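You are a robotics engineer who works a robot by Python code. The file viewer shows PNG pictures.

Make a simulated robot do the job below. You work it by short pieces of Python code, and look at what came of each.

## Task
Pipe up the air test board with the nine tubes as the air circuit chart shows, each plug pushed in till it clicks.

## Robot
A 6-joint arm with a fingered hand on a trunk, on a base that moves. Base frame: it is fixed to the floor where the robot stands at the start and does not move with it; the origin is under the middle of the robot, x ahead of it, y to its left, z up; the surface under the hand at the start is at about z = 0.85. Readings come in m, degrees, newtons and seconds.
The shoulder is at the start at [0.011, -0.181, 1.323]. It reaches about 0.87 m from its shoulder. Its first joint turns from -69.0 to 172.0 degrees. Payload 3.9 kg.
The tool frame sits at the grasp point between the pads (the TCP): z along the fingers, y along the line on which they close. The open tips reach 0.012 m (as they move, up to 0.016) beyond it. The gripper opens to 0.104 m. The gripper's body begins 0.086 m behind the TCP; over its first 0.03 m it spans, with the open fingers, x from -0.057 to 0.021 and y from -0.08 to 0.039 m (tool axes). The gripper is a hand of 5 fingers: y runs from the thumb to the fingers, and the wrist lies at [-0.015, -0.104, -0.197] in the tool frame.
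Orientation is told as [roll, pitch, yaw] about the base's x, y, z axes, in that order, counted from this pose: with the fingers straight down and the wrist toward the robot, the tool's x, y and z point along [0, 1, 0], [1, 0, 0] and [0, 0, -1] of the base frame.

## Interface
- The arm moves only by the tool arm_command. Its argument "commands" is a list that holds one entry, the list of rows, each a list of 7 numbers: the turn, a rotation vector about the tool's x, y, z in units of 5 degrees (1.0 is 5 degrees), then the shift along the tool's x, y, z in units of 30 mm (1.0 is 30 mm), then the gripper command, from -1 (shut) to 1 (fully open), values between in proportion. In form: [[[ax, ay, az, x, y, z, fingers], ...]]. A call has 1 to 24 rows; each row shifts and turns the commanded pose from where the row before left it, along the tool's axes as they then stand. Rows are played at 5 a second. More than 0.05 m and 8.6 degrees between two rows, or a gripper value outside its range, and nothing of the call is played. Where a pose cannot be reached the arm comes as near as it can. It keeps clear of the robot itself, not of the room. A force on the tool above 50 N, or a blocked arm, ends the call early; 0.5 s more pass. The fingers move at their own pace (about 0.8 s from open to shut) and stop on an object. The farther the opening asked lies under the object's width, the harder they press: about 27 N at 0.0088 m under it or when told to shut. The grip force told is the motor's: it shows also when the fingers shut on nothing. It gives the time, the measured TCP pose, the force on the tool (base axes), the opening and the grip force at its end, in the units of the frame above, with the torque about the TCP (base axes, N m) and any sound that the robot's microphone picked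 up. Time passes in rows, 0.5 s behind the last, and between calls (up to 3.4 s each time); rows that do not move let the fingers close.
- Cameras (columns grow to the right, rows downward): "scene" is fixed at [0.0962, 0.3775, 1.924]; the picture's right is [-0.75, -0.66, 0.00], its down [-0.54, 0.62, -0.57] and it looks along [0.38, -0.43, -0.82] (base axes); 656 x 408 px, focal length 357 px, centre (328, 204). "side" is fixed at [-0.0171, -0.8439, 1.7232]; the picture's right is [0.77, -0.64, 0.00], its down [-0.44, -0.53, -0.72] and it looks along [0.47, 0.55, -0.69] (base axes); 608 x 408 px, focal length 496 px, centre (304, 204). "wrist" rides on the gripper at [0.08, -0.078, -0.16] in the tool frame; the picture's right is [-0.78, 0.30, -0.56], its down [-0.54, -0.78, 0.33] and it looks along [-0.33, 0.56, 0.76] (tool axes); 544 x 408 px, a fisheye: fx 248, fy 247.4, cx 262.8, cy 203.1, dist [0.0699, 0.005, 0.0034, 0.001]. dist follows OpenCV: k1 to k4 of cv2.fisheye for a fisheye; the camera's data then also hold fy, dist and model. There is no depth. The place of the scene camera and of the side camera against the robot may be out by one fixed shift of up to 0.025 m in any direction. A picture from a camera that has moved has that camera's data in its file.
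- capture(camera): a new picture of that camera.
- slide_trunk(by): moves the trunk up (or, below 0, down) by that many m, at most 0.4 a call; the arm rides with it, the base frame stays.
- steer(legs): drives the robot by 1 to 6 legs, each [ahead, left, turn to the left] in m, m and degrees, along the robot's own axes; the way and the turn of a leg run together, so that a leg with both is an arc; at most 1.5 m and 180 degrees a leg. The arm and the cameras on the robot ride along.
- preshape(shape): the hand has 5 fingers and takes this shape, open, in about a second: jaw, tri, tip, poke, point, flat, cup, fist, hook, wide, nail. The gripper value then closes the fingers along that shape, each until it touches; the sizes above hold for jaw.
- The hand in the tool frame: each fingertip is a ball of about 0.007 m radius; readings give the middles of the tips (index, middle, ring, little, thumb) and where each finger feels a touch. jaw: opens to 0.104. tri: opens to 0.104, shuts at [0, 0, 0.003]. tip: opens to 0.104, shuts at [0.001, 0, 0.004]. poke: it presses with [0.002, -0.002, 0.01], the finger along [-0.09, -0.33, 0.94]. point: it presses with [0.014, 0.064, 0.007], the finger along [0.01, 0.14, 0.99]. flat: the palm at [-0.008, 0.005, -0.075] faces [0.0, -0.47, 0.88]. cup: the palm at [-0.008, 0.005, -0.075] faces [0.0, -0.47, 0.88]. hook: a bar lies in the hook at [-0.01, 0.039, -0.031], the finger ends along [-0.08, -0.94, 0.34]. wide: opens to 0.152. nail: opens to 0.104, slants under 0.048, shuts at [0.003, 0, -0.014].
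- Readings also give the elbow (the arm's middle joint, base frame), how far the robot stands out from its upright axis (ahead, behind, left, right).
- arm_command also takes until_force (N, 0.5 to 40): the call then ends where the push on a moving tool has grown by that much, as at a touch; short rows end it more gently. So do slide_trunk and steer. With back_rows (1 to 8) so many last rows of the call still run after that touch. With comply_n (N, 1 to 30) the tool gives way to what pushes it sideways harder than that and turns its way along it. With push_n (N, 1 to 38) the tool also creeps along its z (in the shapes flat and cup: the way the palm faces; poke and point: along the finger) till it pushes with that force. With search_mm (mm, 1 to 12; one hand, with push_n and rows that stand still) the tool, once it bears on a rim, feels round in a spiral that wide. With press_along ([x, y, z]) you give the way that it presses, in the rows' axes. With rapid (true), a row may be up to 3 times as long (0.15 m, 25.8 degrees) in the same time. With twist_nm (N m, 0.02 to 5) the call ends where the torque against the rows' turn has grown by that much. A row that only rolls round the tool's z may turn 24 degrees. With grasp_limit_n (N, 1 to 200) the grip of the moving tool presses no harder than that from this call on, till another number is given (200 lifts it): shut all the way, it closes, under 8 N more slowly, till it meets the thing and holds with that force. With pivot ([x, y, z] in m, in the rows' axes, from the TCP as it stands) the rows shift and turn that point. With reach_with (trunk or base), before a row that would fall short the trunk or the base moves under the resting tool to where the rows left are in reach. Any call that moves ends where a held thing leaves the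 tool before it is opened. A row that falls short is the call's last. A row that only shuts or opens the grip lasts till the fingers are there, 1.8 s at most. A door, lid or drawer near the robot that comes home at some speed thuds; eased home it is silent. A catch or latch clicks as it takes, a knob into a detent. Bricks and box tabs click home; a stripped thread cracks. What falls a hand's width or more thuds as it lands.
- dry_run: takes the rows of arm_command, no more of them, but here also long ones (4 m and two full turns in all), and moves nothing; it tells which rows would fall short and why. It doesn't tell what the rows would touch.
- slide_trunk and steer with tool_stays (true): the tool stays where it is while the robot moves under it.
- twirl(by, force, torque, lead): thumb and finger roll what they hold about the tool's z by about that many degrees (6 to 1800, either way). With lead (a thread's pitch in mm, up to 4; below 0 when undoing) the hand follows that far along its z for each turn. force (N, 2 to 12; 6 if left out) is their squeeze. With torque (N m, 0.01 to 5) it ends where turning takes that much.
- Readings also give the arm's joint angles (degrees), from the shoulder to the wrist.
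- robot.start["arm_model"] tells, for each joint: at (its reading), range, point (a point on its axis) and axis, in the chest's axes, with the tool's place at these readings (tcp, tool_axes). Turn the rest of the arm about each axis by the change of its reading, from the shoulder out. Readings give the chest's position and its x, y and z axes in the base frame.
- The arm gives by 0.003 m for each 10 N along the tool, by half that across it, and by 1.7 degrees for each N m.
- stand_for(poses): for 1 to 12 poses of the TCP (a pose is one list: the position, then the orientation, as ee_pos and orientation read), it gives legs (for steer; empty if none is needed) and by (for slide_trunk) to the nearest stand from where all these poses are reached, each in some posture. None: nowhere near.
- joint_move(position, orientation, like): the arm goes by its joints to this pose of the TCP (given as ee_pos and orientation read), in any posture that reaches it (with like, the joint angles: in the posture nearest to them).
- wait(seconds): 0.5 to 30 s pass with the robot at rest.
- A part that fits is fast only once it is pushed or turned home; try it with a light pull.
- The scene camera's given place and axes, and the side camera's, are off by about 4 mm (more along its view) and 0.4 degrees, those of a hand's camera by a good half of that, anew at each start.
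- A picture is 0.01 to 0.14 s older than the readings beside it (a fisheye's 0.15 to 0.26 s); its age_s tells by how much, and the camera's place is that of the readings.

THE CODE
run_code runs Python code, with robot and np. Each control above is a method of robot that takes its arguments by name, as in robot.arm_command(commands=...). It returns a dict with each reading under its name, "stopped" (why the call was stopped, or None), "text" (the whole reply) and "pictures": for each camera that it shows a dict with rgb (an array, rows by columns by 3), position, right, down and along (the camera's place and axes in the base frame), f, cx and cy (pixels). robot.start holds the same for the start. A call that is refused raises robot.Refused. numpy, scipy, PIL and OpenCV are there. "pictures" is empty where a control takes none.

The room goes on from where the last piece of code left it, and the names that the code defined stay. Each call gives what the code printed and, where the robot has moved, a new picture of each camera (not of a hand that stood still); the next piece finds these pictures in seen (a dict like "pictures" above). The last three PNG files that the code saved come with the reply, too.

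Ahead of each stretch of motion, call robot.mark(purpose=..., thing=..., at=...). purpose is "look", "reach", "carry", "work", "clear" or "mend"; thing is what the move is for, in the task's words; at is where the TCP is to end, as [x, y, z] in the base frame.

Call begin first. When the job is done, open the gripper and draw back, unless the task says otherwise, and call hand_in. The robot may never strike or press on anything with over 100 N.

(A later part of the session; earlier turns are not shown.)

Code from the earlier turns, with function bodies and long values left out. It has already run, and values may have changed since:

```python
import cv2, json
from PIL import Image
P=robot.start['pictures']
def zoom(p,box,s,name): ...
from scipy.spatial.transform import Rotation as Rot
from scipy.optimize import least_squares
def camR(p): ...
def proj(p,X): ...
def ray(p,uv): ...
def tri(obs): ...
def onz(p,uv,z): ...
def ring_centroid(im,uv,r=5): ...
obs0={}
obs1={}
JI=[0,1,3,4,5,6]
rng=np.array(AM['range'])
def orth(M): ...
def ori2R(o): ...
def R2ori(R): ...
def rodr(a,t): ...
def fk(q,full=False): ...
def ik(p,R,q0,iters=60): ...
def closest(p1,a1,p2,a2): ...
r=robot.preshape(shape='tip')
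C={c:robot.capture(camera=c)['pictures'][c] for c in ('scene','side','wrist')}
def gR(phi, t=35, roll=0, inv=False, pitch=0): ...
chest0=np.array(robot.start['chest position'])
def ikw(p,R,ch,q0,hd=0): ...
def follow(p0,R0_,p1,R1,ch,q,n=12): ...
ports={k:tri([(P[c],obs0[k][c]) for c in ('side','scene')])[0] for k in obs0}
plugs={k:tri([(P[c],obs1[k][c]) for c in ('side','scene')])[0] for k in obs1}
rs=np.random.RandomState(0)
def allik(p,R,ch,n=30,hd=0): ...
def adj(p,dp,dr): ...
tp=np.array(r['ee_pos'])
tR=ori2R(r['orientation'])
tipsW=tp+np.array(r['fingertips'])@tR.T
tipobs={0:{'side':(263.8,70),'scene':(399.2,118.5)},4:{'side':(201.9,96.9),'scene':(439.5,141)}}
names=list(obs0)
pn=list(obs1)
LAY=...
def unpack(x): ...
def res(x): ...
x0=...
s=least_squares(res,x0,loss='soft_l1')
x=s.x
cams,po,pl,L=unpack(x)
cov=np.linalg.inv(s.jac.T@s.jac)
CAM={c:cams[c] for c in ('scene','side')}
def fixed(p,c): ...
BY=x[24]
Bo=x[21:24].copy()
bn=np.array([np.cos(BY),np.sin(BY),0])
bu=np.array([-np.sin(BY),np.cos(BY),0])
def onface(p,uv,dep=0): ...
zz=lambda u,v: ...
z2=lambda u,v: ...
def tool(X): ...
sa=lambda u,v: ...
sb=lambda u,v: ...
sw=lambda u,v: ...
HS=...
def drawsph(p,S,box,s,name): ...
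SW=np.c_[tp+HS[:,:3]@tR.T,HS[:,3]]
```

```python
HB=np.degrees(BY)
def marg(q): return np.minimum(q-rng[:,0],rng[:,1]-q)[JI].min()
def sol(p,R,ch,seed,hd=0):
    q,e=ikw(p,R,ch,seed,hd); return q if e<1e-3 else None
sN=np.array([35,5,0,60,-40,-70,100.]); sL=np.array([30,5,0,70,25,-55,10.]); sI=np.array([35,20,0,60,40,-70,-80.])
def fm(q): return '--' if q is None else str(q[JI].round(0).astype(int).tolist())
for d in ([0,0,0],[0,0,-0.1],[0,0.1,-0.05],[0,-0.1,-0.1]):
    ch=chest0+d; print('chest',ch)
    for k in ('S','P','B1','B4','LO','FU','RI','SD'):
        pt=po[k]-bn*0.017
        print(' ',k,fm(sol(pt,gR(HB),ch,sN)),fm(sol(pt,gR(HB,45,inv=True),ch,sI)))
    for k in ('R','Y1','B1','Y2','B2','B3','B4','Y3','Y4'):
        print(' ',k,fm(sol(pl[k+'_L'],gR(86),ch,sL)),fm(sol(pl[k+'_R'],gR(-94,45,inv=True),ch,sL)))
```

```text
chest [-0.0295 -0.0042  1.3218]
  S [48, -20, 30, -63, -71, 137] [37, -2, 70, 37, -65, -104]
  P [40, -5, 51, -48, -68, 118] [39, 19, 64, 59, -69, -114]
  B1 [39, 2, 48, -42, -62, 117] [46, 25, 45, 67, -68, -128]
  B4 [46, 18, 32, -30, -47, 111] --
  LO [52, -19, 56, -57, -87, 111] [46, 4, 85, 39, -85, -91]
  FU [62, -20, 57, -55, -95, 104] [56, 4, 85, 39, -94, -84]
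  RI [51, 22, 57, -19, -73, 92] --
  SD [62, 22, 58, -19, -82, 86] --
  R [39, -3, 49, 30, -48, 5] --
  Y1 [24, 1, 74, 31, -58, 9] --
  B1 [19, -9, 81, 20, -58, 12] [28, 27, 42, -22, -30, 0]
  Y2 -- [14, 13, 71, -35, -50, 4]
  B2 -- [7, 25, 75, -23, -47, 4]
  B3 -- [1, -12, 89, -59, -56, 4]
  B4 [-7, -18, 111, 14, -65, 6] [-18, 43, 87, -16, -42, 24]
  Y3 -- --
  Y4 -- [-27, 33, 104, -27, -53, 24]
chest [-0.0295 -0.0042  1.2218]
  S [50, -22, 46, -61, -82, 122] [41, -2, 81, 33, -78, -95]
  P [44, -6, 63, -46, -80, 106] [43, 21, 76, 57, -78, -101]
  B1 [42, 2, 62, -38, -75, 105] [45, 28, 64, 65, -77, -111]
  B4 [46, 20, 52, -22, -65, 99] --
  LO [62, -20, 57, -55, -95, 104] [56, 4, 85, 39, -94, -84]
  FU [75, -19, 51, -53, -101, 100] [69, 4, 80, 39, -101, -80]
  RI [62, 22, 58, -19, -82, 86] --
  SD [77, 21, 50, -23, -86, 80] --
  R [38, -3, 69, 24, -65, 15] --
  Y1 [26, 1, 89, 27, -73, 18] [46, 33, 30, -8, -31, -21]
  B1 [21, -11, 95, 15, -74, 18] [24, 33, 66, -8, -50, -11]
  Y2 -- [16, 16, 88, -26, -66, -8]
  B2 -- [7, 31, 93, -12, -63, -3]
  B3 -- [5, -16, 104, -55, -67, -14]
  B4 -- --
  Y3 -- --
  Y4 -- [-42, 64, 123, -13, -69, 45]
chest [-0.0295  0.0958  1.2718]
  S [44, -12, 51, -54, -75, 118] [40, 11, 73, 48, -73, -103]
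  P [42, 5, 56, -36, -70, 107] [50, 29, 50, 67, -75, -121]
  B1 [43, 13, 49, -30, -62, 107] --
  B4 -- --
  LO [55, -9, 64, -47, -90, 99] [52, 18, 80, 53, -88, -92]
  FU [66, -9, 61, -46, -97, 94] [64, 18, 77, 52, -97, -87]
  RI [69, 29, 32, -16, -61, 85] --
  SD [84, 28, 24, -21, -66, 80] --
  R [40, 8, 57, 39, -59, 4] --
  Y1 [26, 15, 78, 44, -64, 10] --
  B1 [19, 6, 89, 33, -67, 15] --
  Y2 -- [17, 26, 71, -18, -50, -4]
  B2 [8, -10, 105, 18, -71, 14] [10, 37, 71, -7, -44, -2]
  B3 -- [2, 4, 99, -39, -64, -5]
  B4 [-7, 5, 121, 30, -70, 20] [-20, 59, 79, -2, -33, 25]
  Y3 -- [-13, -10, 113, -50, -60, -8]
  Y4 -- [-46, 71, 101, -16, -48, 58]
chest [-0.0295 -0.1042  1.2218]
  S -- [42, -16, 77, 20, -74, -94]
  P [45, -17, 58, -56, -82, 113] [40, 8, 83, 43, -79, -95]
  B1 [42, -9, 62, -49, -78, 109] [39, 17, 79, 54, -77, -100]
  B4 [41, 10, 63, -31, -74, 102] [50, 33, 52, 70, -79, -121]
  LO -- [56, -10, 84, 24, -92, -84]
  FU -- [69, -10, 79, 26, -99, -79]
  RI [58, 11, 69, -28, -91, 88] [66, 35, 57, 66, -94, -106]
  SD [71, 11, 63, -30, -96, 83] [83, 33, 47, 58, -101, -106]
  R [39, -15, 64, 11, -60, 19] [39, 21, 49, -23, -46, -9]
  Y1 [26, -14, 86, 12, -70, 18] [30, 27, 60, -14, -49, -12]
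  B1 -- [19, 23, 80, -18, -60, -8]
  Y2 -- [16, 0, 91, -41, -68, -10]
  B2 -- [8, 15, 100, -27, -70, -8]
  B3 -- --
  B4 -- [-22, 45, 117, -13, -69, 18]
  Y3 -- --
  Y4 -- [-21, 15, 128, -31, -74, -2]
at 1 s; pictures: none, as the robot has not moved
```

```python
TZ=0.853
HS=np.array([[-0.009,-0.0046,-0.0418,0.008],[-0.0248,-0.0084,-0.0495,0.008],[-0.0364,-0.009,-0.0557,0.008],
 [-0.01,0.008,-0.028,0.009],[-0.027,0.004,-0.035,0.009],[-0.042,0.004,-0.042,0.009],[-0.012,0.028,-0.035,0.009],[-0.029,0.026,-0.040,0.009],[-0.046,0.022,-0.047,0.009],
 [0.008,0.029,-0.068,0.012],[-0.012,0.029,-0.068,0.012],[-0.03,0.027,-0.07,0.012],[-0.047,0.024,-0.075,0.011],[0.004,0.032,-0.035,0.009],[0.001,0.022,-0.012,0.008],
 [0,-0.028,-0.025,0.01],[0,-0.038,-0.05,0.012],[0,-0.046,-0.08,0.018],[0.0,-0.005,-0.095,0.022],[-0.035,-0.005,-0.095,0.022],[-0.015,-0.04,-0.115,0.036],
 [0.08,-0.078,-0.16,0.023],[0.05,-0.08,-0.165,0.015],[-0.015,-0.0713,-0.1533,0.042],[-0.015,-0.1045,-0.197,0.05]])
BOX=[(0,0.045,0.083,0.253,1.191,1.262),(0,0.045,0.083,0.253,1.091,1.163),(0,0.045,-0.236,-0.066,1.191,1.262),(0,0.045,-0.236,-0.066,1.091,1.163),
 (0,0.045,-0.212,0.108,0.902,1.032),(0.003,0.045,-0.19,0.025,1.03,1.06),(0,0.045,0.2,0.278,0.922,1.003),(0.005,0.04,0.22,0.258,1.0,1.045),(0.042,0.06,-0.32,0.342,0.85,1.275),
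 (0.005,0.04,-0.31,-0.236,1.105,1.245),(0.005,0.04,0.253,0.32,1.105,1.245)]
def toB(X):
    X=np.atleast_2d(X); return np.c_[(X-Bo)@bn,(X-Bo)@bu,X[:,2]]
chn=np.cross([0,1,0],np.array([0.781-0.645,0,1.128-0.853])); chn/=-np.linalg.norm(chn)
def clear(S):
    B=toB(S[:,:3]); d=np.full(len(S),9.)
    for b in BOX:
        lo=np.array(b[0::2]);hi=np.array(b[1::2]); d=np.minimum(d,np.linalg.norm(np.maximum(0,np.maximum(lo-B,B-hi)),axis=1))
    dc=np.maximum(np.maximum((S[:,:3]-[0.64,0,0.853])@chn,-0.024-S[:,1]),S[:,2]-1.13)
    return (np.minimum(d,dc)-S[:,3]).min(),(S[:,2]-TZ-S[:,3]).min()
def spheres(p,R,q=None,ch=None,hd=0):
    S=np.c_[p+HS[:,:3]@R.T,HS[:,3]]
    if q is not None:
        Rh=rodr(np.array([0,0,1.]),np.radians(hd))
        _,_,Ps,As=fk(q,True); w=closest(Ps[3],As[3],Ps[4],As[4])[0]; el=Ps[2]
        A=np.array([el+(w-el)*s for s in np.linspace(0,1,6)]+[(w+Ps[4])/2])@Rh.T+ch
        S=np.r_[S,np.c_[A,np.full(len(A),0.052)]]
    return S
print(chn)
for d in ([0,-0.07,-0.1],[0.03,-0.07,-0.1],[0.0,-0.05,-0.13]):
    ch=chest0+d; print('chest',ch)
    for k in ('S','P','B1','B3','B4','A4','LO','FU','RI','SD'):
        pt=po[k]-bn*0.017; o=[]
        for R,s0 in ((gR(HB),sN),(gR(HB,roll=25),sN),(gR(HB,45,inv=True),sI),(gR(HB,45,roll=-25,inv=True),sI)):
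            q=sol(pt,R,ch,s0); o.append(fm(q)+('' if q is None else ' %.3f'%min(clear(spheres(pt,R,q,ch)))))
        print(' ',k,' | '.join(o))
    for k in ('R','Y1','B1','Y2','B2','B3','B4','Y3','Y4'):
        o=[]
        for pt,R in ((pl[k+'_L'],gR(86)),(pl[k+'_R'],gR(-94,45,inv=True))):
            pt=pt-R[:,2]*0.0035
            q=sol(pt,R,ch,sL); o.append(fm(q)+('' if q is None else ' %.3f %.3f'%clear(spheres(pt,R,q,ch))))
        print(' ',k,' | '.join(o))
```

```text
[-0.8964 -0.      0.4433]
chest [-0.0295 -0.0742  1.2218]
  S -- | -- | [42, -12, 79, 24, -75, -94] 0.009 | [46, -21, 69, -5, -78, -101] 0.008
  P [45, -14, 60, -53, -81, 110] 0.015 | [45, -7, 70, -24, -89, 111] 0.015 | [40, 12, 82, 48, -79, -96] 0.008 | [43, 0, 81, 16, -87, -106] 0.008
  B1 [42, -6, 63, -46, -78, 108] 0.015 | [43, 1, 71, -16, -86, 109] 0.015 | [40, 21, 75, 58, -76, -103] 0.008 | [42, 10, 79, 26, -84, -109] 0.008
  B3 [41, 7, 63, -34, -75, 103] 0.015 | [44, 15, 67, -3, -83, 104] 0.015 | [48, 31, 58, 69, -78, -116] 0.008 | [44, 23, 70, 39, -81, -116] 0.008
  B4 [42, 13, 61, -28, -71, 101] 0.015 | [46, 21, 62, 2, -79, 101] 0.015 | [59, 34, 36, 69, -79, -130] 0.008 | [48, 28, 62, 45, -79, -122] 0.008
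  A4 [46, 13, 65, -26, -78, 97] 0.015 | [50, 21, 65, 3, -87, 100] 0.015 | [59, 36, 46, 69, -84, -121] 0.011 | [51, 29, 65, 44, -86, -119] 0.009
  LO -- | [64, -21, 61, -34, -102, 115] 0.015 | [56, -6, 85, 29, -93, -84] 0.010 | [61, -16, 75, 1, -99, -98] 0.008
  FU -- | [79, -20, 54, -31, -109, 115] 0.015 | [69, -5, 80, 30, -100, -79] 0.010 | [75, -15, 69, 4, -105, -95] 0.008
  RI [59, 15, 66, -25, -89, 87] 0.015 | [65, 22, 62, 1, -98, 95] 0.015 | [73, 36, 45, 64, -94, -114] 0.010 | [67, 30, 62, 41, -98, -117] 0.008
  SD [72, 14, 60, -28, -94, 82] 0.015 | [81, 20, 52, -5, -102, 91] 0.015 | [98, 33, 20, 49, -96, -120] 0.010 | [84, 27, 50, 34, -103, -119] 0.008
  R [38, -12, 67, 15, -62, 18] -0.002 0.013 | [42, 23, 43, -21, -43, -11] 0.032 0.011
  Y1 [26, -10, 88, 16, -72, 18] 0.060 0.013 | [33, 29, 55, -11, -46, -14] 0.090 0.011
  B1 [22, -22, 91, 5, -71, 17] 0.049 0.013 | [20, 26, 77, -15, -58, -9] 0.095 0.011
  Y2 -- | [16, 4, 91, -36, -68, -10] 0.118 0.010
  B2 -- | [7, 20, 99, -22, -69, -7] 0.161 0.011
  B3 -- | --
  B4 -- | [-26, 54, 115, -9, -66, 27] 0.270 0.011
  Y3 -- | --
  Y4 -- | [-24, 26, 128, -26, -75, 7] 0.320 0.011
chest [ 0.0005 -0.0742  1.2218]
  S -- | -- | [37, -13, 88, 22, -79, -93] 0.009 | --
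  P [39, -15, 70, -54, -83, 106] 0.015 | [40, -8, 80, -25, -93, 109] 0.015 | [35, 14, 91, 49, -81, -93] 0.008 | [39, 0, 90, 16, -91, -105] 0.008
  B1 [36, -6, 72, -46, -81, 104] 0.015 | [38, 2, 80, -16, -91, 108] 0.015 | [34, 24, 85, 60, -77, -98] 0.008 | [36, 11, 88, 27, -87, -106] 0.008
  B3 [36, 7, 73, -32, -78, 101] 0.015 | [38, 16, 77, -1, -88, 105] 0.015 | [39, 35, 70, 73, -77, -111] 0.008 | [37, 26, 81, 43, -83, -111] 0.008
  B4 [36, 14, 71, -25, -76, 100] 0.015 | [39, 23, 73, 5, -84, 103] 0.015 | [45, 38, 56, 76, -80, -120] 0.008 | [40, 32, 73, 49, -81, -117] 0.008
  A4 [40, 15, 75, -24, -83, 95] 0.015 | [44, 24, 76, 6, -91, 102] 0.015 | [48, 40, 62, 76, -83, -113] 0.011 | [44, 33, 76, 49, -87, -114] 0.009
  LO -- | -- | [52, -7, 94, 28, -98, -82] 0.010 | [58, -18, 84, -1, -104, -99] 0.008
  FU -- | [74, -22, 64, -34, -114, 111] 0.015 | [66, -6, 89, 30, -105, -76] 0.010 | [71, -17, 78, 2, -111, -95] 0.008
  RI [54, 17, 76, -23, -94, 86] 0.015 | [59, 25, 73, 4, -104, 96] 0.015 | [62, 41, 61, 72, -95, -106] 0.010 | [60, 34, 74, 47, -101, -111] 0.008
  SD [68, 16, 70, -26, -99, 79] 0.015 | [75, 23, 64, -1, -109, 91] 0.015 | [80, 38, 52, 63, -103, -104] 0.010 | [77, 30, 64, 40, -109, -113] 0.008
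  R [33, -13, 77, 13, -67, 18] -0.002 0.013 | [34, 25, 56, -16, -48, -12] 0.032 0.011
  Y1 [21, -11, 96, 15, -75, 18] 0.060 0.013 | [25, 32, 66, -8, -50, -12] 0.090 0.011
  B1 -- | [14, 29, 85, -13, -61, -6] 0.095 0.011
  Y2 -- | [11, 5, 98, -36, -70, -11] 0.118 0.001
  B2 -- | [2, 22, 105, -21, -71, -4] 0.161 0.011
  B3 -- | --
  B4 -- | --
  Y3 -- | --
  Y4 -- | [-32, 31, 132, -26, -74, 14] 0.320 0.011
chest [-0.0295 -0.0542  1.1918]
  S -- | -- | [44, -9, 82, 26, -80, -92] 0.009 | [48, -19, 73, -3, -83, -101] 0.008
  P [46, -12, 63, -51, -84, 106] 0.015 | [48, -5, 72, -22, -93, 109] 0.015 | [43, 15, 82, 50, -82, -95] 0.008 | [46, 3, 82, 19, -90, -105] 0.008
  B1 [44, -4, 65, -43, -81, 104] 0.015 | [46, 4, 72, -13, -90, 107] 0.015 | [43, 24, 75, 60, -79, -102] 0.008 | [44, 13, 79, 29, -87, -108] 0.008
  B3 [44, 9, 65, -31, -77, 100] 0.015 | [47, 17, 67, -1, -86, 102] 0.015 | [52, 33, 55, 69, -81, -116] 0.008 | [47, 26, 69, 41, -84, -116] 0.008
  B4 [45, 15, 62, -25, -74, 98] 0.015 | [49, 23, 61, 4, -82, 99] 0.015 | [71, 35, 21, 65, -81, -136] 0.008 | [52, 30, 59, 45, -82, -123] 0.008
  A4 [49, 16, 65, -24, -80, 94] 0.015 | [54, 23, 63, 4, -88, 98] 0.015 | [67, 36, 38, 66, -87, -124] 0.011 | [56, 31, 61, 45, -88, -120] 0.009
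  LO -- | [68, -19, 62, -32, -105, 113] 0.015 | [60, -3, 85, 32, -96, -82] 0.010 | [65, -13, 75, 4, -102, -98] 0.008
  FU [82, -23, 41, -53, -103, 106] 0.015 | [83, -17, 51, -28, -110, 113] 0.015 | [73, -3, 78, 33, -101, -78] 0.010 | [80, -12, 66, 7, -107, -95] 0.008
  RI [63, 17, 63, -24, -89, 85] 0.015 | [71, 23, 56, 0, -97, 92] 0.015 | -- | [74, 30, 54, 39, -99, -121] 0.008
  SD [78, 16, 54, -27, -92, 80] 0.015 | [89, 21, 41, -6, -98, 88] 0.015 | -- | [96, 27, 32, 28, -99, -126] 0.008
  R [39, -10, 72, 16, -68, 19] -0.002 0.013 | [44, 25, 44, -17, -45, -15] 0.032 0.011
  Y1 [28, -7, 92, 19, -77, 20] 0.060 0.012 | [35, 32, 56, -7, -48, -17] 0.090 0.011
  B1 [24, -20, 96, 6, -77, 18] 0.049 0.013 | [22, 30, 79, -10, -61, -11] 0.095 0.011
  Y2 -- | [18, 8, 94, -32, -72, -13] 0.118 -0.014
  B2 -- | [9, 25, 101, -17, -73, -7] 0.161 -0.004
  B3 -- | --
  B4 -- | --
  Y3 -- | --
  Y4 -- | [-28, 41, 132, -17, -80, 17] 0.320 0.011
at 1 s; pictures: none, as the robot has not moved
```

```python
ST={}
def upd(r,show=True):
    ST['r']=r; ST['p']=np.array(r['ee_pos']); ST['R']=ori2R(r['orientation']); ST['q']=np.array(r['joint angles']); ST['ch']=np.array(r['chest position'])
    ST['Rc']=orth(np.array(r['chest axes']).T); ST['hd']=r['robot x, y, heading'][2]
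    if show:
        extra=[l for l in r['text'].split('\n') if l.split(':')[0] not in ('clock','ee_pos','orientation','wrist_force','moment','grip_width','finger_force','shape','fingertips','joint angles','elbow','trunk travel left (down, up)','robot x, y, heading','stands out','chest position','chest axes')]
        print('t',r['clock'],'p',r['ee_pos'],'o',r['orientation'],'F',r['wrist_force'],'w',r['grip_width'],r['finger_force'],'q',ST['q'][JI].round(0).astype(int).tolist(),'|',' / '.join(extra))
    return r
hover_a=np.array([np.cos(np.radians(-96)),np.sin(np.radians(-96)),0])
robot.mark(purpose='reach',thing='red tube, right plug',at=[0.60,-0.62,0.96])
upd(robot.steer(legs=[[0,-0.05,0]]))
upd(robot.slide_trunk(by=-0.09))
print(ST['r']['text'])
Rh=gR(-96,45,inv=True); ph=pl['R_R']+[-0.015,0.03,0.10]
qh=sol(ph,Rh,ST['ch'],sL); print(qh)
for s_ in np.linspace(0,1,11):
    q=ST['q']+(qh-ST['q'])*s_; p,R=fk(q); print((p+ST['ch']),np.round(clear(spheres(p+ST['ch'],R,q,ST['ch'])),3))
```

```text
t 2.6 p [0.3622, -0.3019, 1.3184] o [0.3, 0.0, 0.1] F [-0.4, 0.4, -1.0] w 0.1042 0.0 q [11, 140, 120, -57, 44, -152] | 
t 4.2 p [0.3642, -0.2995, 1.2311] o [0.2, -0.2, 0.1] F [-0.5, 0.4, 0.1] w 0.1042 0.1 q [16, 138, 121, -58, 46, -151] | 
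clock: 4.2
ee_pos: [0.3642, -0.2995, 1.2311]
orientation: [0.2, -0.2, 0.1]
wrist_force: [-0.5, 0.4, 0.1]
moment: [-0.03, 0.03, 0.01]
grip_width: 0.1042
finger_force: 0.1
shape: tip
fingertips: [[-0.0001, 0.0576, 0.0022], [-0.009, -0.0037, -0.0469], [-0.0242, -0.0068, -0.0554], [-0.0367, -0.0084, -0.0622], [-0.0001, -0.0602, 0.0012]]
joint angles: [15.8, 138.5, 0.0, 121.1, -58.1, 45.8, -151.4]
elbow: [-0.0055, -0.452, 1.4776]
trunk travel left (down, up): [-0.335, 0.122]
robot x, y, heading: [0.0012, -0.0473, 0.2]
stands out: [0.431, 0.284, 0.284, 0.482]
chest position: [-0.0204, -0.055, 1.2301]
chest axes: [[0.9992, 0.0001, -0.0405], [0.0, 1.0, 0.0029], [0.0405, -0.0029, 0.9992]]
[ 38.6748  26.0322   0.      65.8165 -14.1737 -62.5957 -16.7803]
[ 0.3624 -0.296   1.2475] [0.285 0.399]
[ 0.4136 -0.2722  1.3194] [0.256 0.472]
[ 0.4483 -0.2869  1.4092] [0.266 0.474]
[ 0.4666 -0.3459  1.4915] [0.271 0.417]
[ 0.4738 -0.4422  1.5412] [0.272 0.359]
[ 0.4782 -0.5569  1.5399] [0.255 0.302]
[ 0.4878 -0.6645  1.4818] [0.215 0.249]
[ 0.507  -0.7392  1.3744] [0.15  0.202]
[ 0.535  -0.7618  1.2362] [0.096 0.163]
[ 0.5661 -0.7244  1.091 ] [0.06  0.133]
[ 0.5913 -0.6311  0.9617] [0.029 0.109]
at 4 s; pictures: scene, wrist, side
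```

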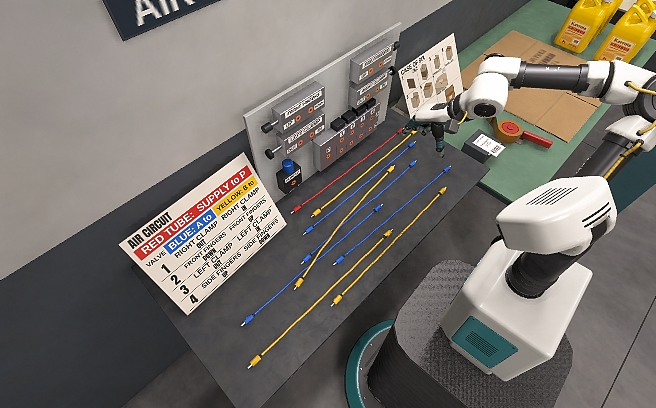

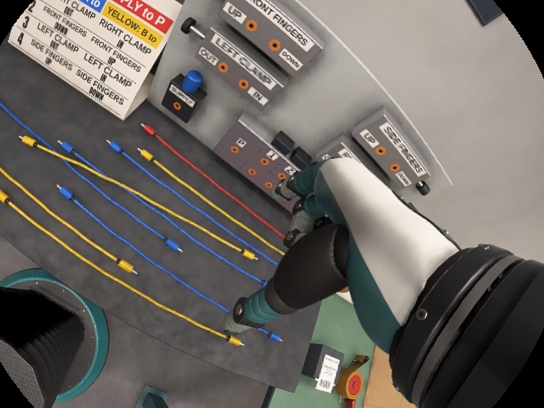

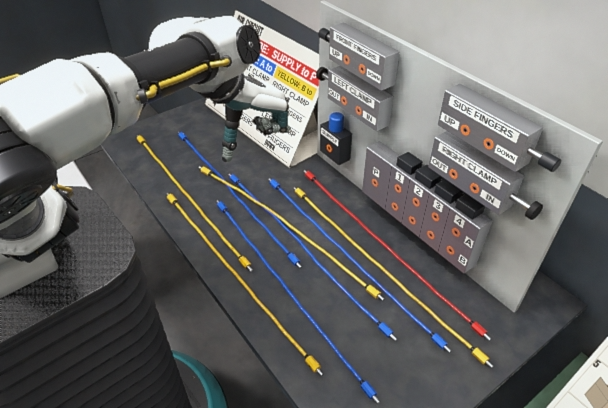

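```python
def ikw(p,R,ch=None,q0=None,hd=0):
    ch=ST['ch'] if ch is None else ch
    return ik(ST['Rc'].T@(np.array(p)-ch),ST['Rc'].T@R,ST['q'] if q0 is None else q0)
def spheres(p,R,q=None,ch=None):
    S=np.c_[p+HS[:,:3]@R.T,HS[:,3]]; ch=ST['ch'] if ch is None else ch
    if q is not None:
        _,_,Ps,As=fk(q,True); w=closest(Ps[3],As[3],Ps[4],As[4])[0]; el=Ps[2]
        A=np.array([el+(w-el)*s for s in np.linspace(0,1,6)]+[(w+Ps[4])/2])@ST['Rc'].T+ch
        S=np.r_[S,np.c_[A,np.full(len(A),0.052)]]
    return S
WV=[dict(pic=P['wrist'],p=np.array(robot.start['ee_pos']),R=ori2R(robot.start['orientation'])),dict(pic=seen['wrist'],p=ST['p'],R=ST['R'])]
ph=np.array([0.47,-0.56,1.08])
qh=sol(ph,Rh,ST['ch'],sL); print(qh)
robot.mark(purpose='reach',thing='red tube, right plug',at=ph.tolist())
try:
    upd(robot.joint_move(position=ph.tolist(),orientation=R2ori(Rh).tolist(),like=qh.tolist()))
except robot.Refused as e: print('refused',e)
```

```text
[ 29.3971  34.8848   0.     111.6787  -4.8803 -98.6934 -17.0604]
t 10.3 p [0.4685, -0.5611, 1.0799] o [-45.1, -0.3, -5.7] F [-0.5, 0.2, 0.2] w 0.1042 0.1 q [-22, 117, 121, 36, -66, 58] |
at 10 s; pictures: scene, wrist, side
```

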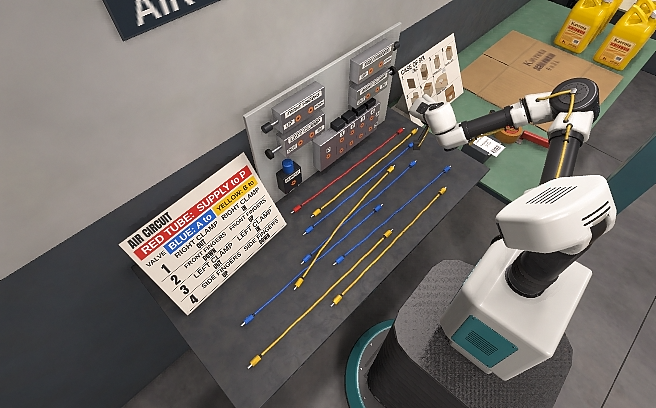

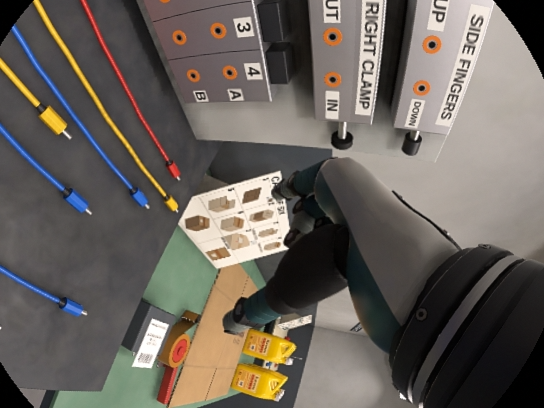

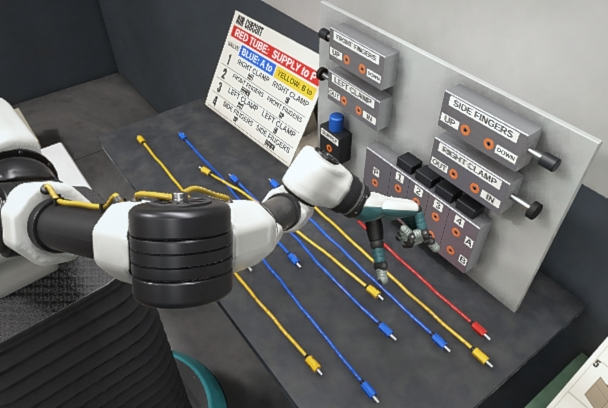

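```python
WV.append(dict(pic=seen['wrist'],p=ST['p'],R=ST['R']))
print(ST['r']['text'])
print(fk(ST['q'])[0]@ST['Rc'].T+ST['ch'])
for ph in ([0.55,-0.63,0.99],[0.53,-0.62,1.02]):
    ph=np.array(ph)
    qh=sol(ph,Rh,ST['ch'],sL); print(qh, [q[JI].round(0) for q in allik(ph,Rh,ST['ch'])])
    for s_ in np.linspace(0,1,9):
        q=ST['q']+(qh-ST['q'])*s_; p,R=fk(q); p=ST['Rc']@p+ST['ch']; R=ST['Rc']@R; print(p,np.round(clear(spheres(p,R,q)),3))
```

```text
clock: 10.3
ee_pos: [0.4685, -0.5611, 1.0799]
orientation: [-45.1, -0.3, -5.7]
wrist_force: [-0.5, 0.2, 0.2]
moment: [0.04, -0.01, -0.03]
grip_width: 0.1042
finger_force: 0.1
shape: tip
fingertips: [[-0.0001, 0.0576, 0.0022], [-0.009, -0.0037, -0.0469], [-0.0242, -0.0068, -0.0554], [-0.0367, -0.0084, -0.0622], [-0.0001, -0.0602, 0.0012]]
joint angles: [-22.2, 117.0, 0.0, 120.9, 35.8, -66.2, 57.9]
elbow: [0.108, -0.5264, 1.3551]
trunk travel left (down, up): [-0.335, 0.122]
robot x, y, heading: [0.0012, -0.0473, 0.2]
stands out: [0.537, 0.284, 0.284, 0.56]
chest position: [-0.0174, -0.0555, 1.2308]
chest axes: [[0.9991, 0.0001, -0.0414], [0.0, 1.0, 0.0038], [0.0414, -0.0038, 0.9991]]
[ 0.4712 -0.5561  1.0826]
[ 33.5652  31.6264   0.      82.1557  -7.9838 -72.4777 -16.8044] [array([ 34.,  32.,  82.,  -8., -72., -17.]), array([-51., 131.,  91.,  32., -40.,  76.]), array([ -52.,  143.,   72., -116.,   29., -128.])]
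[ 0.4712 -0.5561  1.0826] [0.153 0.229]
[ 0.4748 -0.6054  1.1103] [0.149 0.259]
[ 0.4698 -0.6509  1.1232] [0.153 0.272]
[ 0.4621 -0.688   1.1198] [0.162 0.268]
[ 0.4581 -0.7121  1.1016] [0.163 0.237]
[ 0.4628 -0.72    1.0728] [0.157 0.186]
[ 0.4797 -0.7093  1.0398] [0.14  0.143]
[ 0.5094 -0.6791  1.0098] [0.118 0.114]
[ 0.55 -0.63  0.99] [0.07  0.099]
[ 31.9222  34.0727   0.      90.4828  -5.4594 -79.4605 -16.8926] [array([ 32.,  34.,  90.,  -5., -79., -17.]), array([-42., 127.,  99.,  33., -46.,  69.]), array([ -44.,  141.,   80., -118.,   33., -130.])]
[ 0.4712 -0.5561  1.0826] [0.153 0.229]
[ 0.472  -0.5999  1.1081] [0.152 0.256]
[ 0.4663 -0.6394  1.1206] [0.156 0.27 ]
[ 0.459  -0.6709  1.1195] [0.164 0.268]
[ 0.455  -0.6911  1.1061] [0.167 0.244]
[ 0.4585 -0.6973  1.0841] [0.162 0.193]
[ 0.4721 -0.6878  1.0585] [0.148 0.15 ]
[ 0.4964 -0.6619  1.0352] [0.123 0.119]
[ 0.53 -0.62  1.02] [0.092 0.101]
at 10 s; pictures: none, as the robot has not moved
```

```python
ph=np.array([0.56,-0.635,0.975]); qh=sol(ph,Rh,ST['ch'],sL)
robot.mark(purpose='reach',thing='red tube, right plug',at=ph.tolist())
try:
    upd(robot.joint_move(position=ph.tolist(),orientation=R2ori(Rh).tolist(),like=qh.tolist()))
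except robot.Refused as e: print('refused',e)
```

```text
t 14.5 p [0.5594, -0.6361, 0.9746] o [-44.8, -0.1, -6.0] F [0.0, 0.0, 0.0] w 0.1042 0.0 q [35, 30, 78, -10, -69, -16] |
at 14 s; pictures: scene, wrist, side
```

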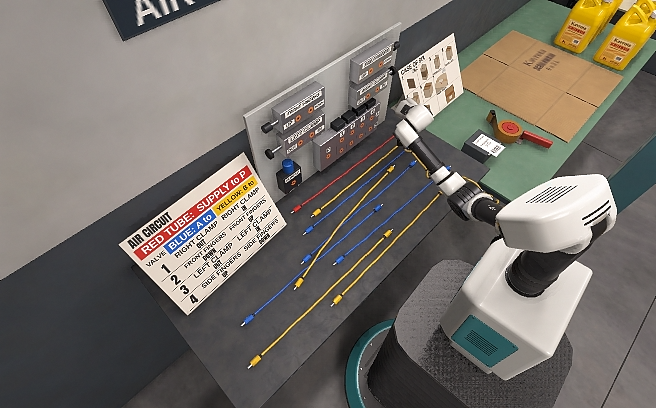

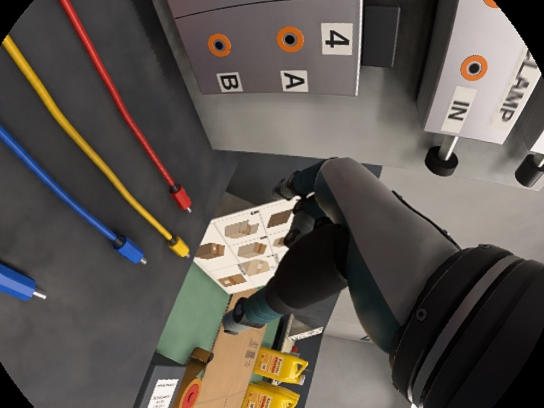

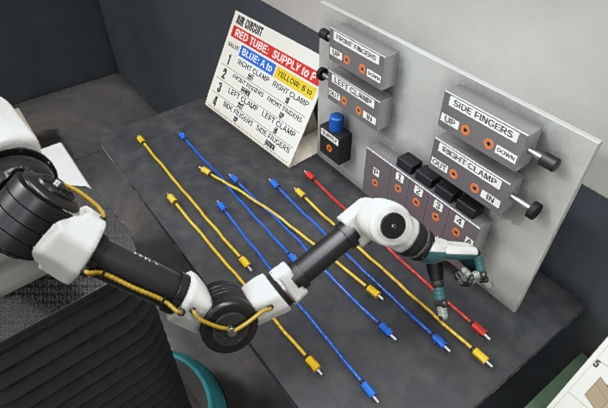

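```python
WV.append(dict(pic=seen['wrist'],p=ST['p'],R=ST['R']))
def adjw(p,w):
    M=camR(p); q=dict(p); q['position']=np.array(p['position'])+M.T@w[:3]
    q['right'],q['down'],q['along']=Rot.from_rotvec(w[3:6]).as_matrix()@M; return q
WC=np.zeros(6)
from scipy import ndimage as ndi
def rectify(p,c,e1,e2,half,res):
    n=int(round(half/res)); g=np.arange(-n,n+1)*res; A,B=np.meshgrid(g,g)
    X=c+A.reshape(-1,1)*e1+B.reshape(-1,1)*e2; uv=proj(p,X)-0.5
    return cv2.remap(p['rgb'],uv[:,0].reshape(A.shape).astype(np.float32),uv[:,1].reshape(A.shape).astype(np.float32),cv2.INTER_LINEAR),g
Zv=np.array([0,0,1.])
def find_port(p,X,half=0.02):
    uv=proj(p,X)[0]
    if not(8<uv[0]<p['rgb'].shape[1]-8 and 8<uv[1]<400) or (X-p['position'])@p['along']<0.02: return None
    im,g=rectify(p,X,-bu,-Zv,half,0.00025); f=im.astype(float)
    o=(f[...,0]-f[...,2])/(f.sum(2)+30); o2=(f[...,0]-f[...,1])/(f.sum(2)+30)
    m=(o>0.17)&(o2>0.09)&(f[...,1]>f[...,2]+12)
    lab,n=ndi.label(ndi.binary_fill_holes(m))
    best=None
    for i in range(1,n+1):
        mm=lab==i; A=mm.sum()*0.00025**2; rad=np.sqrt(A/np.pi)
        if 0.007<rad<0.0115:
            yy,xx=np.nonzero(mm); ev=np.linalg.eigvalsh(np.cov(np.c_[xx,yy].T))
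            if ev[1]/ev[0]<1.3 and xx.min()>0 and yy.min()>0 and xx.max()<len(g)-1 and yy.max()<len(g)-1:
                Y=X-bu*(g[0]+xx.mean()*0.00025)-Zv*(g[0]+yy.mean()*0.00025); best=(proj(p,Y)[0],rad,ev[1]/ev[0])
    return best
def addports(v,show=True):
    v['obs']={}
    pa=adjw(v['pic'],WC)
    for k in names:
        b=find_port(pa,po[k])
        if b: 
            v['obs'][k]=b[0]
            if show: print(k,(b[0]-proj(pa,po[k])[0]).round(1),round(b[1],4),round(b[2],2),end='; ')
    if show: print()
for v in WV: addports(v)
zoom(seen['wrist'],(100,160,220,290),9,'a.png')
zoom(WV[2]['pic'],(0,80,200,330),5,'b.png')
zoom(seen['wrist'],(190,10,320,100),9,'c.png')
```

```text
FU [ 0.5 -0.5] 0.0107 1.09; FD [ 0.6 -0.5] 0.0109 1.06; LO [ 0.6 -0.5] 0.0109 1.12; LI [ 0.6 -0.6] 0.011 1.11; B3 [ 0.4 -0.6] 0.011 1.29; 
FU [ 0.3 -1.2] 0.0104 1.04; FD [ 0.5 -1.1] 0.0105 1.02; LO [ 0.4 -0.9] 0.0109 1.08; LI [ 0.4 -1.1] 0.0109 1.08; SU [ 1.  -1.1] 0.0109 1.12; SD [ 1.1 -1.1] 0.0109 1.09; P [ 0.3 -0.9] 0.0111 1.22; A1 [ 0.5 -0.9] 0.0114 1.18; B1 [ 0.3 -0.7] 0.0113 1.2; 
SU [ 4.3 -1.6] 0.0095 1.01; SD [ 3.9 -1.4] 0.0096 1.0; RO [ 3.7 -1.6] 0.01 1.02; RI [ 3.2 -1.6] 0.0101 1.03; A3 [ 2.4 -1.8] 0.0103 1.05; A4 [ 2.2 -1.4] 0.0105 1.06; B3 [ 1.7 -1.5] 0.0108 1.12; B4 [ 1.6 -1.2] 0.0108 1.09; 
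RI [ 3.6 -0.6] 0.0094 1.0; A4 [ 3.4 -0.8] 0.0099 1.01; B4 [ 2.8 -0.9] 0.0101 1.04;
at 14 s; pictures: a.png, b.png, c.png
```

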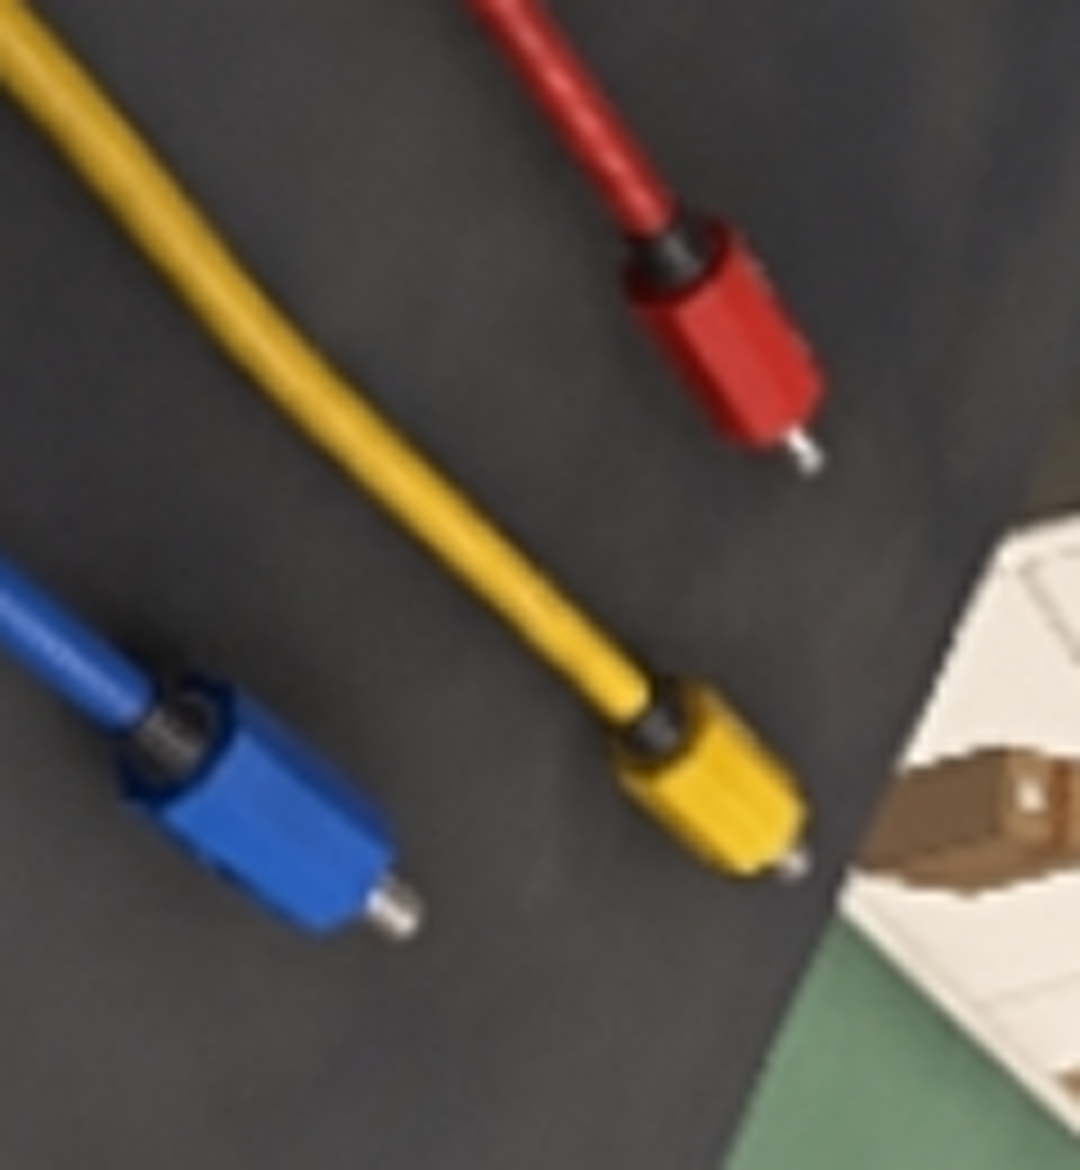

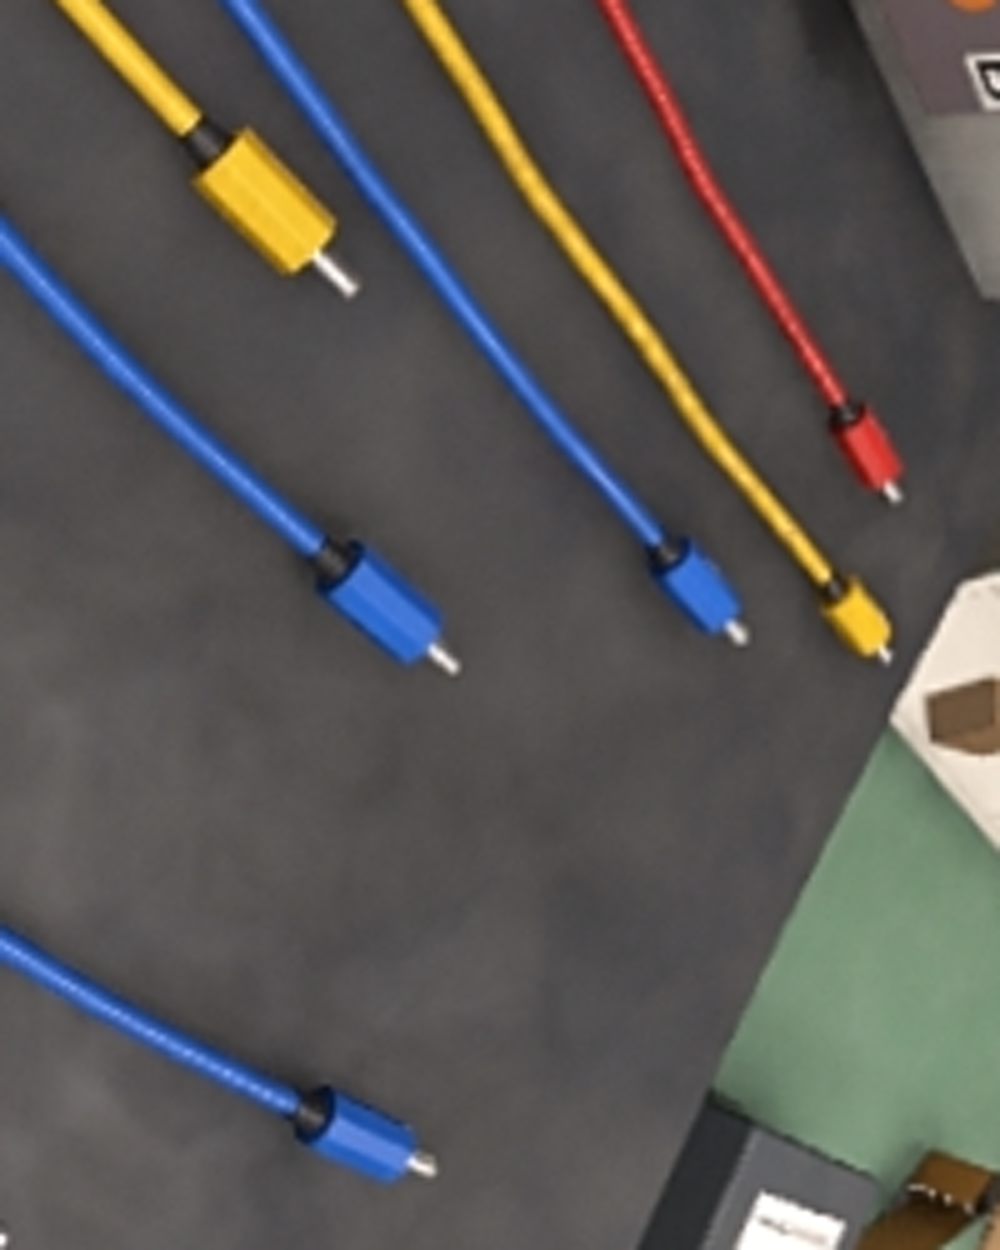

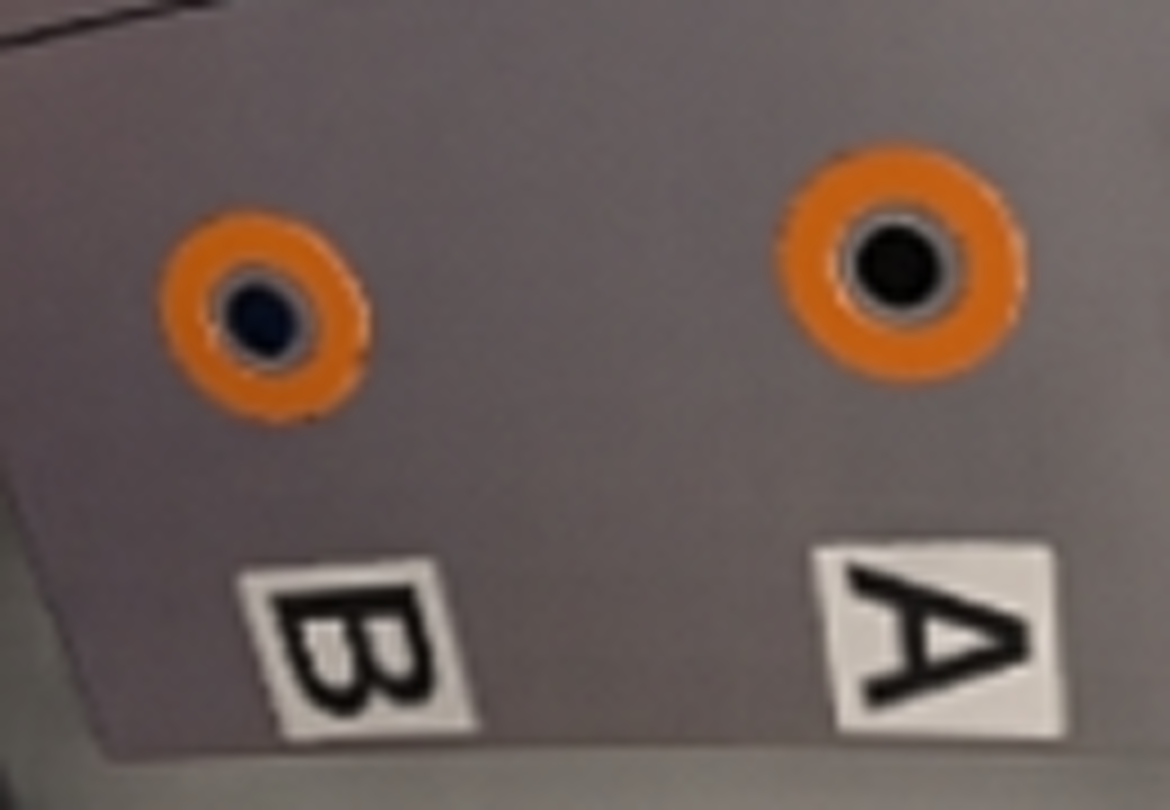

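```python
WV[0]['obs']={k:o['wrist'] for k,o in obs0.items() if 'wrist' in o}
WV[0]['pobs']={k:o['wrist'] for k,o in obs1.items() if 'wrist' in o}
WV[2]['pobs']={k:np.array(v)/5+[0,80] for k,v in {'Y2_R':(264,202),'B2_R':(380,604),'B1_R':(697,586),'Y1_R':(856,620),'R_R':(867,450),'B4_R':(358,1135)}.items()}
WV[3]['pobs']={k:np.array(v)/9+[100,160] for k,v in {'B1_R':(257,806),'Y1_R':(712,780),'R_R':(723,335)}.items()}
XB=np.r_[x[:15],np.zeros(6),x[21:]]
def unp(x):
    cams={'scene':adj(P['scene'],x[0:3]+x[3:6],x[6:9]),'side':adj(P['side'],x[0:3]+x[9:12],x[12:15])}
    b=x[21:25]; u=np.array([-np.sin(b[3]),np.cos(b[3]),0]); L=x[25:61].reshape(-1,2)
    PO=b[:3]+L[:,:1]*u+L[:,1:]*Zv
    PL=np.c_[x[62:98].reshape(-1,2),np.full(18,x[61])]
    return cams,PO,PL,L
LAY.update({'S':(0.24,0.02),'RO':(-0.125,0.18),'RI':(-0.175,0.18),'SU':(-0.125,0.28),'SD':(-0.175,0.28)})
LA=np.array([LAY[k] for k in names])
def BA(show=True):
    global XB,WC,po,pl,CAM,Bo,BY,HB,bn,bu,PZ
    VS=[v for v in WV if v.get('obs') or v.get('pobs')]
    O0={c:np.array([obs0[k][c] for k in names]) for c in ('scene','side')}; O1={c:np.array([obs1[k][c] for k in pn]) for c in ('scene','side')}
    def res(x):
        cams,PO,PL,L=unp(x); e=[x[0:3]/0.012,x[3:6]/0.004,x[9:12]/0.004,x[6:9]/0.005,x[12:15]/0.005,x[15:18]/0.002,x[18:21]/0.004,((L-LA)/0.0004).ravel()]
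        for c in O0: e+= [((proj(cams[c],PO)-O0[c])/0.3).ravel(),((proj(cams[c],PL)-O1[c])/0.5).ravel()]
        for i,v in enumerate(VS):
            d=x[98+6*i:104+6*i]; e+=[d[:3]/0.0005,d[3:]/0.0015]; pa=adjw(v['pic'],x[15:21]+d)
            if v.get('obs'): e.append(((proj(pa,PO[[names.index(k) for k in v['obs']]])-np.array(list(v['obs'].values())))/0.35).ravel())
            if v.get('pobs'): e.append(((proj(pa,PL[[pn.index(k) for k in v['pobs']]])-np.array(list(v['pobs'].values())))/0.6).ravel())
        return np.concatenate(e)
    s=least_squares(res,np.r_[XB[:98],np.zeros(6*len(VS))],loss='soft_l1',x_scale=0.001); XB=s.x
    CAM,PO,PL,L=unp(XB); WC=XB[15:21].copy(); po=dict(zip(names,PO)); pl=dict(zip(pn,PL)); Bo=XB[21:24].copy(); BY=XB[24]; HB=np.degrees(BY); PZ=XB[61]
    bn=np.array([np.cos(BY),np.sin(BY),0]); bu=np.array([-np.sin(BY),np.cos(BY),0])
    if show:
        sd_=np.sqrt(np.diag(np.linalg.inv(s.jac.T@s.jac)))
        print('cost',s.cost,'WC',WC,sd_[15:21],'\nboard',Bo,HB,sd_[21:25],'PZ',PZ,sd_[61]); print(XB[98:].reshape(-1,6)*1000)
BA(); print(XB[25:61].reshape(-1,2)-LA); print(pl['R_R'])
def topview(p,c,half=0.04,res=0.0002,z=None):
    c=np.array([c[0],c[1],PZ if z is None else z])
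    return rectify(p,c,np.array([0,-1.,0]),np.array([-1.,0,0]),half,res)[0]
ims=[topview(adjw(WV[3]['pic'],WC),pl['R_R']),topview(adjw(WV[2]['pic'],WC),pl['R_R']),topview(fixed(P['side'],'side'),pl['R_R'])]
Image.fromarray(np.hstack(ims)).save('a.png')
```

```text
cost 23.07962600238428 WC [-0.0019 -0.0008 -0.0005  0.0014  0.0015 -0.0007] [0.0017 0.0019 0.0014 0.0018 0.0017 0.0018] 
board [ 0.6802 -0.3593  0.9319] -3.7200593945236746 [0.0024 0.0012 0.0013 0.0024] PZ 0.8612064672588664 0.0014075860346174664
[[-0.0658 -0.0605 -0.3211 -0.4409 -0.0412 -0.0698]
 [ 0.0094  0.1075  0.0813  0.3674 -0.1405 -0.4557]
 [-0.2729 -0.0889  1.1982  0.1276  1.1169 -0.6568]
 [ 0.2302 -0.0024 -0.3823  0.1271 -0.5571  1.354 ]]
[[-0.0002 -0.    ]
 [-0.      0.    ]
 [-0.0001  0.    ]
 [-0.0001 -0.    ]
 [ 0.0001  0.0002]
 [ 0.0002  0.0002]
 [ 0.0001  0.0002]
 [ 0.0001  0.0003]
 [-0.0002 -0.0001]
 [ 0.     -0.    ]
 [-0.     -0.0001]
 [-0.     -0.    ]
 [ 0.     -0.0002]
 [-0.     -0.0002]
 [-0.     -0.0001]
 [ 0.     -0.    ]
 [ 0.     -0.0001]
 [-0.      0.0001]]
[ 0.6072 -0.6587  0.8612]
at 14 s; pictures: a.png
```

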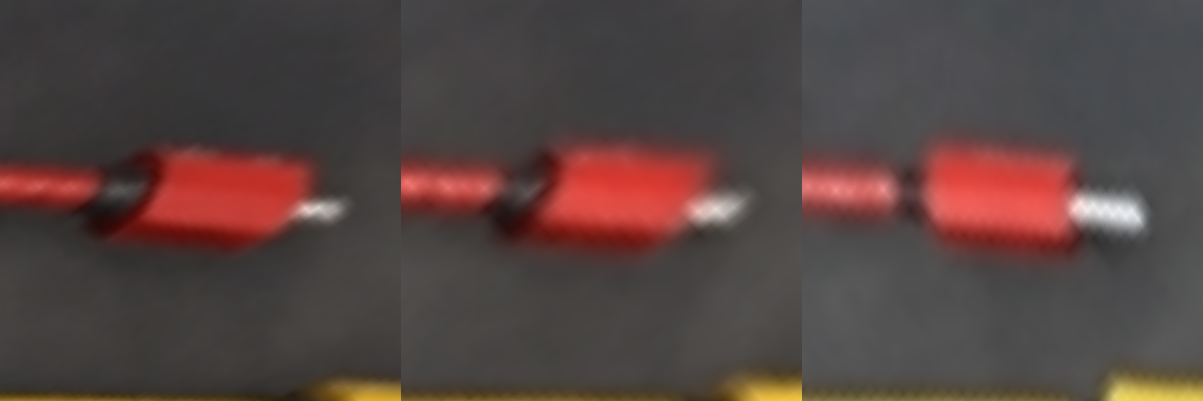

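```python
from scipy.interpolate import BSpline
def G(w): return float(np.clip(2*w/0.104-1,-1,1))
ST['g']=1.0
def plan(wps,v=0.04,w=7.5,start=None,g0=None,slow_end=0.25,slow_start=0.35):
    # wps: (p,R,g) control points of a smooth curve; it ends exactly in the last
    p0,R0_=(ST['p'],ST['R']) if start is None else start
    W=[(p0,R0_,ST['g'] if g0 is None else g0)]+list(wps)
    Q=[Rot.from_matrix(a[1]).as_quat() for a in W]
    for i in range(1,len(Q)):
        if Q[i]@Q[i-1]<0: Q[i]=-Q[i]
    Cc=np.array([np.r_[a[0],q,a[2]] for a,q in zip(W,Q)]); n=len(Cc); k=min(2,n-1)
    t=np.r_[np.zeros(k),np.linspace(0,1,n-k+1),np.ones(k)]
    D=BSpline(t,Cc,k)(np.linspace(0,1,801)); Rs=Rot.from_quat(D[:,3:7])
    ds=np.maximum(np.linalg.norm(np.diff(D[:,:3],axis=0),axis=1)/v,np.degrees((Rs[:-1].inv()*Rs[1:]).magnitude())/w)+1e-7
    S=np.r_[0,np.cumsum(ds)]; sp=np.minimum(1,np.minimum(np.sqrt(slow_start**2+S*0.9),np.sqrt(slow_end**2+(S[-1]-S)*0.6)))
    T=np.r_[0,np.cumsum(ds/((sp[1:]+sp[:-1])/2))]; N=max(1,int(np.ceil(T[-1])))
    out=[]
    for tt in np.linspace(0,T[-1],N+1)[1:]:
        d=np.array([np.interp(tt,T,D[:,j]) for j in range(8)]); out.append((d[:3],Rot.from_quat(d[3:7]).as_matrix(),float(np.clip(d[7],-1,1))))
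    return out
def torows(poses,start=None):
    p,R=(ST['p'],ST['R']) if start is None else start; rows=[]
    for pp,RR,g in poses:
        rows.append(np.r_[np.degrees(Rot.from_matrix(R.T@RR).as_rotvec())/5,R.T@(pp-p)/0.03,g].tolist()); p,R=pp,RR
    return rows
def check(poses,show=True,ch=None):
    q=ST['q'].copy(); o=[]
    for p,R,g in poses:
        q1,e=ikw(p,R,ch,q); o.append((e,marg(q1),np.abs(q1-q).max(),*clear(spheres(p,R,q1,ch)),q1[3],abs(q1[5]))); q=q1
    o=np.array(o)
    if show: print('rows',len(poses),'ikerr %.4f limit margin %.0f maxdq %.0f board %.3f table %.3f min j4 %.0f min|j6| %.0f'%(o[:,0].max(),o[:,1].min(),o[:,2].max(),o[:,3].min(),o[:,4].min(),o[:,5].min(),o[:,6].min()),'end',fm(q))
    return o
def run(poses,**kw):
    rows=torows(poses)
    for i in range(0,len(rows),24):
        r=upd(robot.arm_command(commands=[rows[i:i+24]],**kw))
        if r['stopped']: break
    ST['g']=poses[-1][2]; ST['goal']=poses[-1]
    print('   off goal mm',((ST['p']-poses[-1][0])*1000).round(1),'deg',np.degrees(Rot.from_matrix(ST['R']@poses[-1][1].T).as_rotvec()).round(1))
    return r
def dry(poses):
    rows=torows(poses); print(robot.dry_run(commands=[rows[:24]])['text'])
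TIP=np.array([0.0005,0,0.0035])
def tcp_for(c,R,off=TIP): return np.array(c)-R@off
Rg=gR(-95.8,45,inv=True); pg=tcp_for(pl['R_R'],Rg)
ps=plan([(pg+[0,0,0.06],Rg,G(0.04)),(pg+[0,0,0.018],Rg,G(0.034))],v=0.025)
check(ps); dry(ps)
robot.mark(purpose='reach',thing='red tube, right plug',at=pg.tolist())
r=run(ps); print(r['fingertips'])
```

```text
rows 6 ikerr 0.0000 limit margin 43 maxdq 8 board 0.031 table 0.029 min j4 45 min|j6| 45 end [44, 25, 45, -19, -45, -11]
every row is in reach
fingertips at the last pose, as now bent (base frame): [[0.665, -0.663, 0.881], [0.607, -0.629, 0.922], [0.603, -0.634, 0.939], [0.601, -0.637, 0.952], [0.548, -0.651, 0.881]]
t 16.2 p [0.609, -0.6565, 0.8806] o [-45.0, 0.3, -5.8] F [-0.4, -0.3, -0.7] w 0.0316 0.1 q [44, 24, 45, -20, -45, -11] | joints allow a turn about the tool's z of: [50.0, -40.0]
   off goal mm [ 1.5  0.1 -1.4] deg [ 0.   0.3 -0. ]
[[0.0004, 0.0213, 0.0048], [-0.0087, -0.0036, -0.0474], [-0.0249, -0.0076, -0.0553], [-0.0357, -0.0078, -0.0616], [0.0, -0.0221, 0.0019]]
at 16 s; pictures: scene, wrist, side
```

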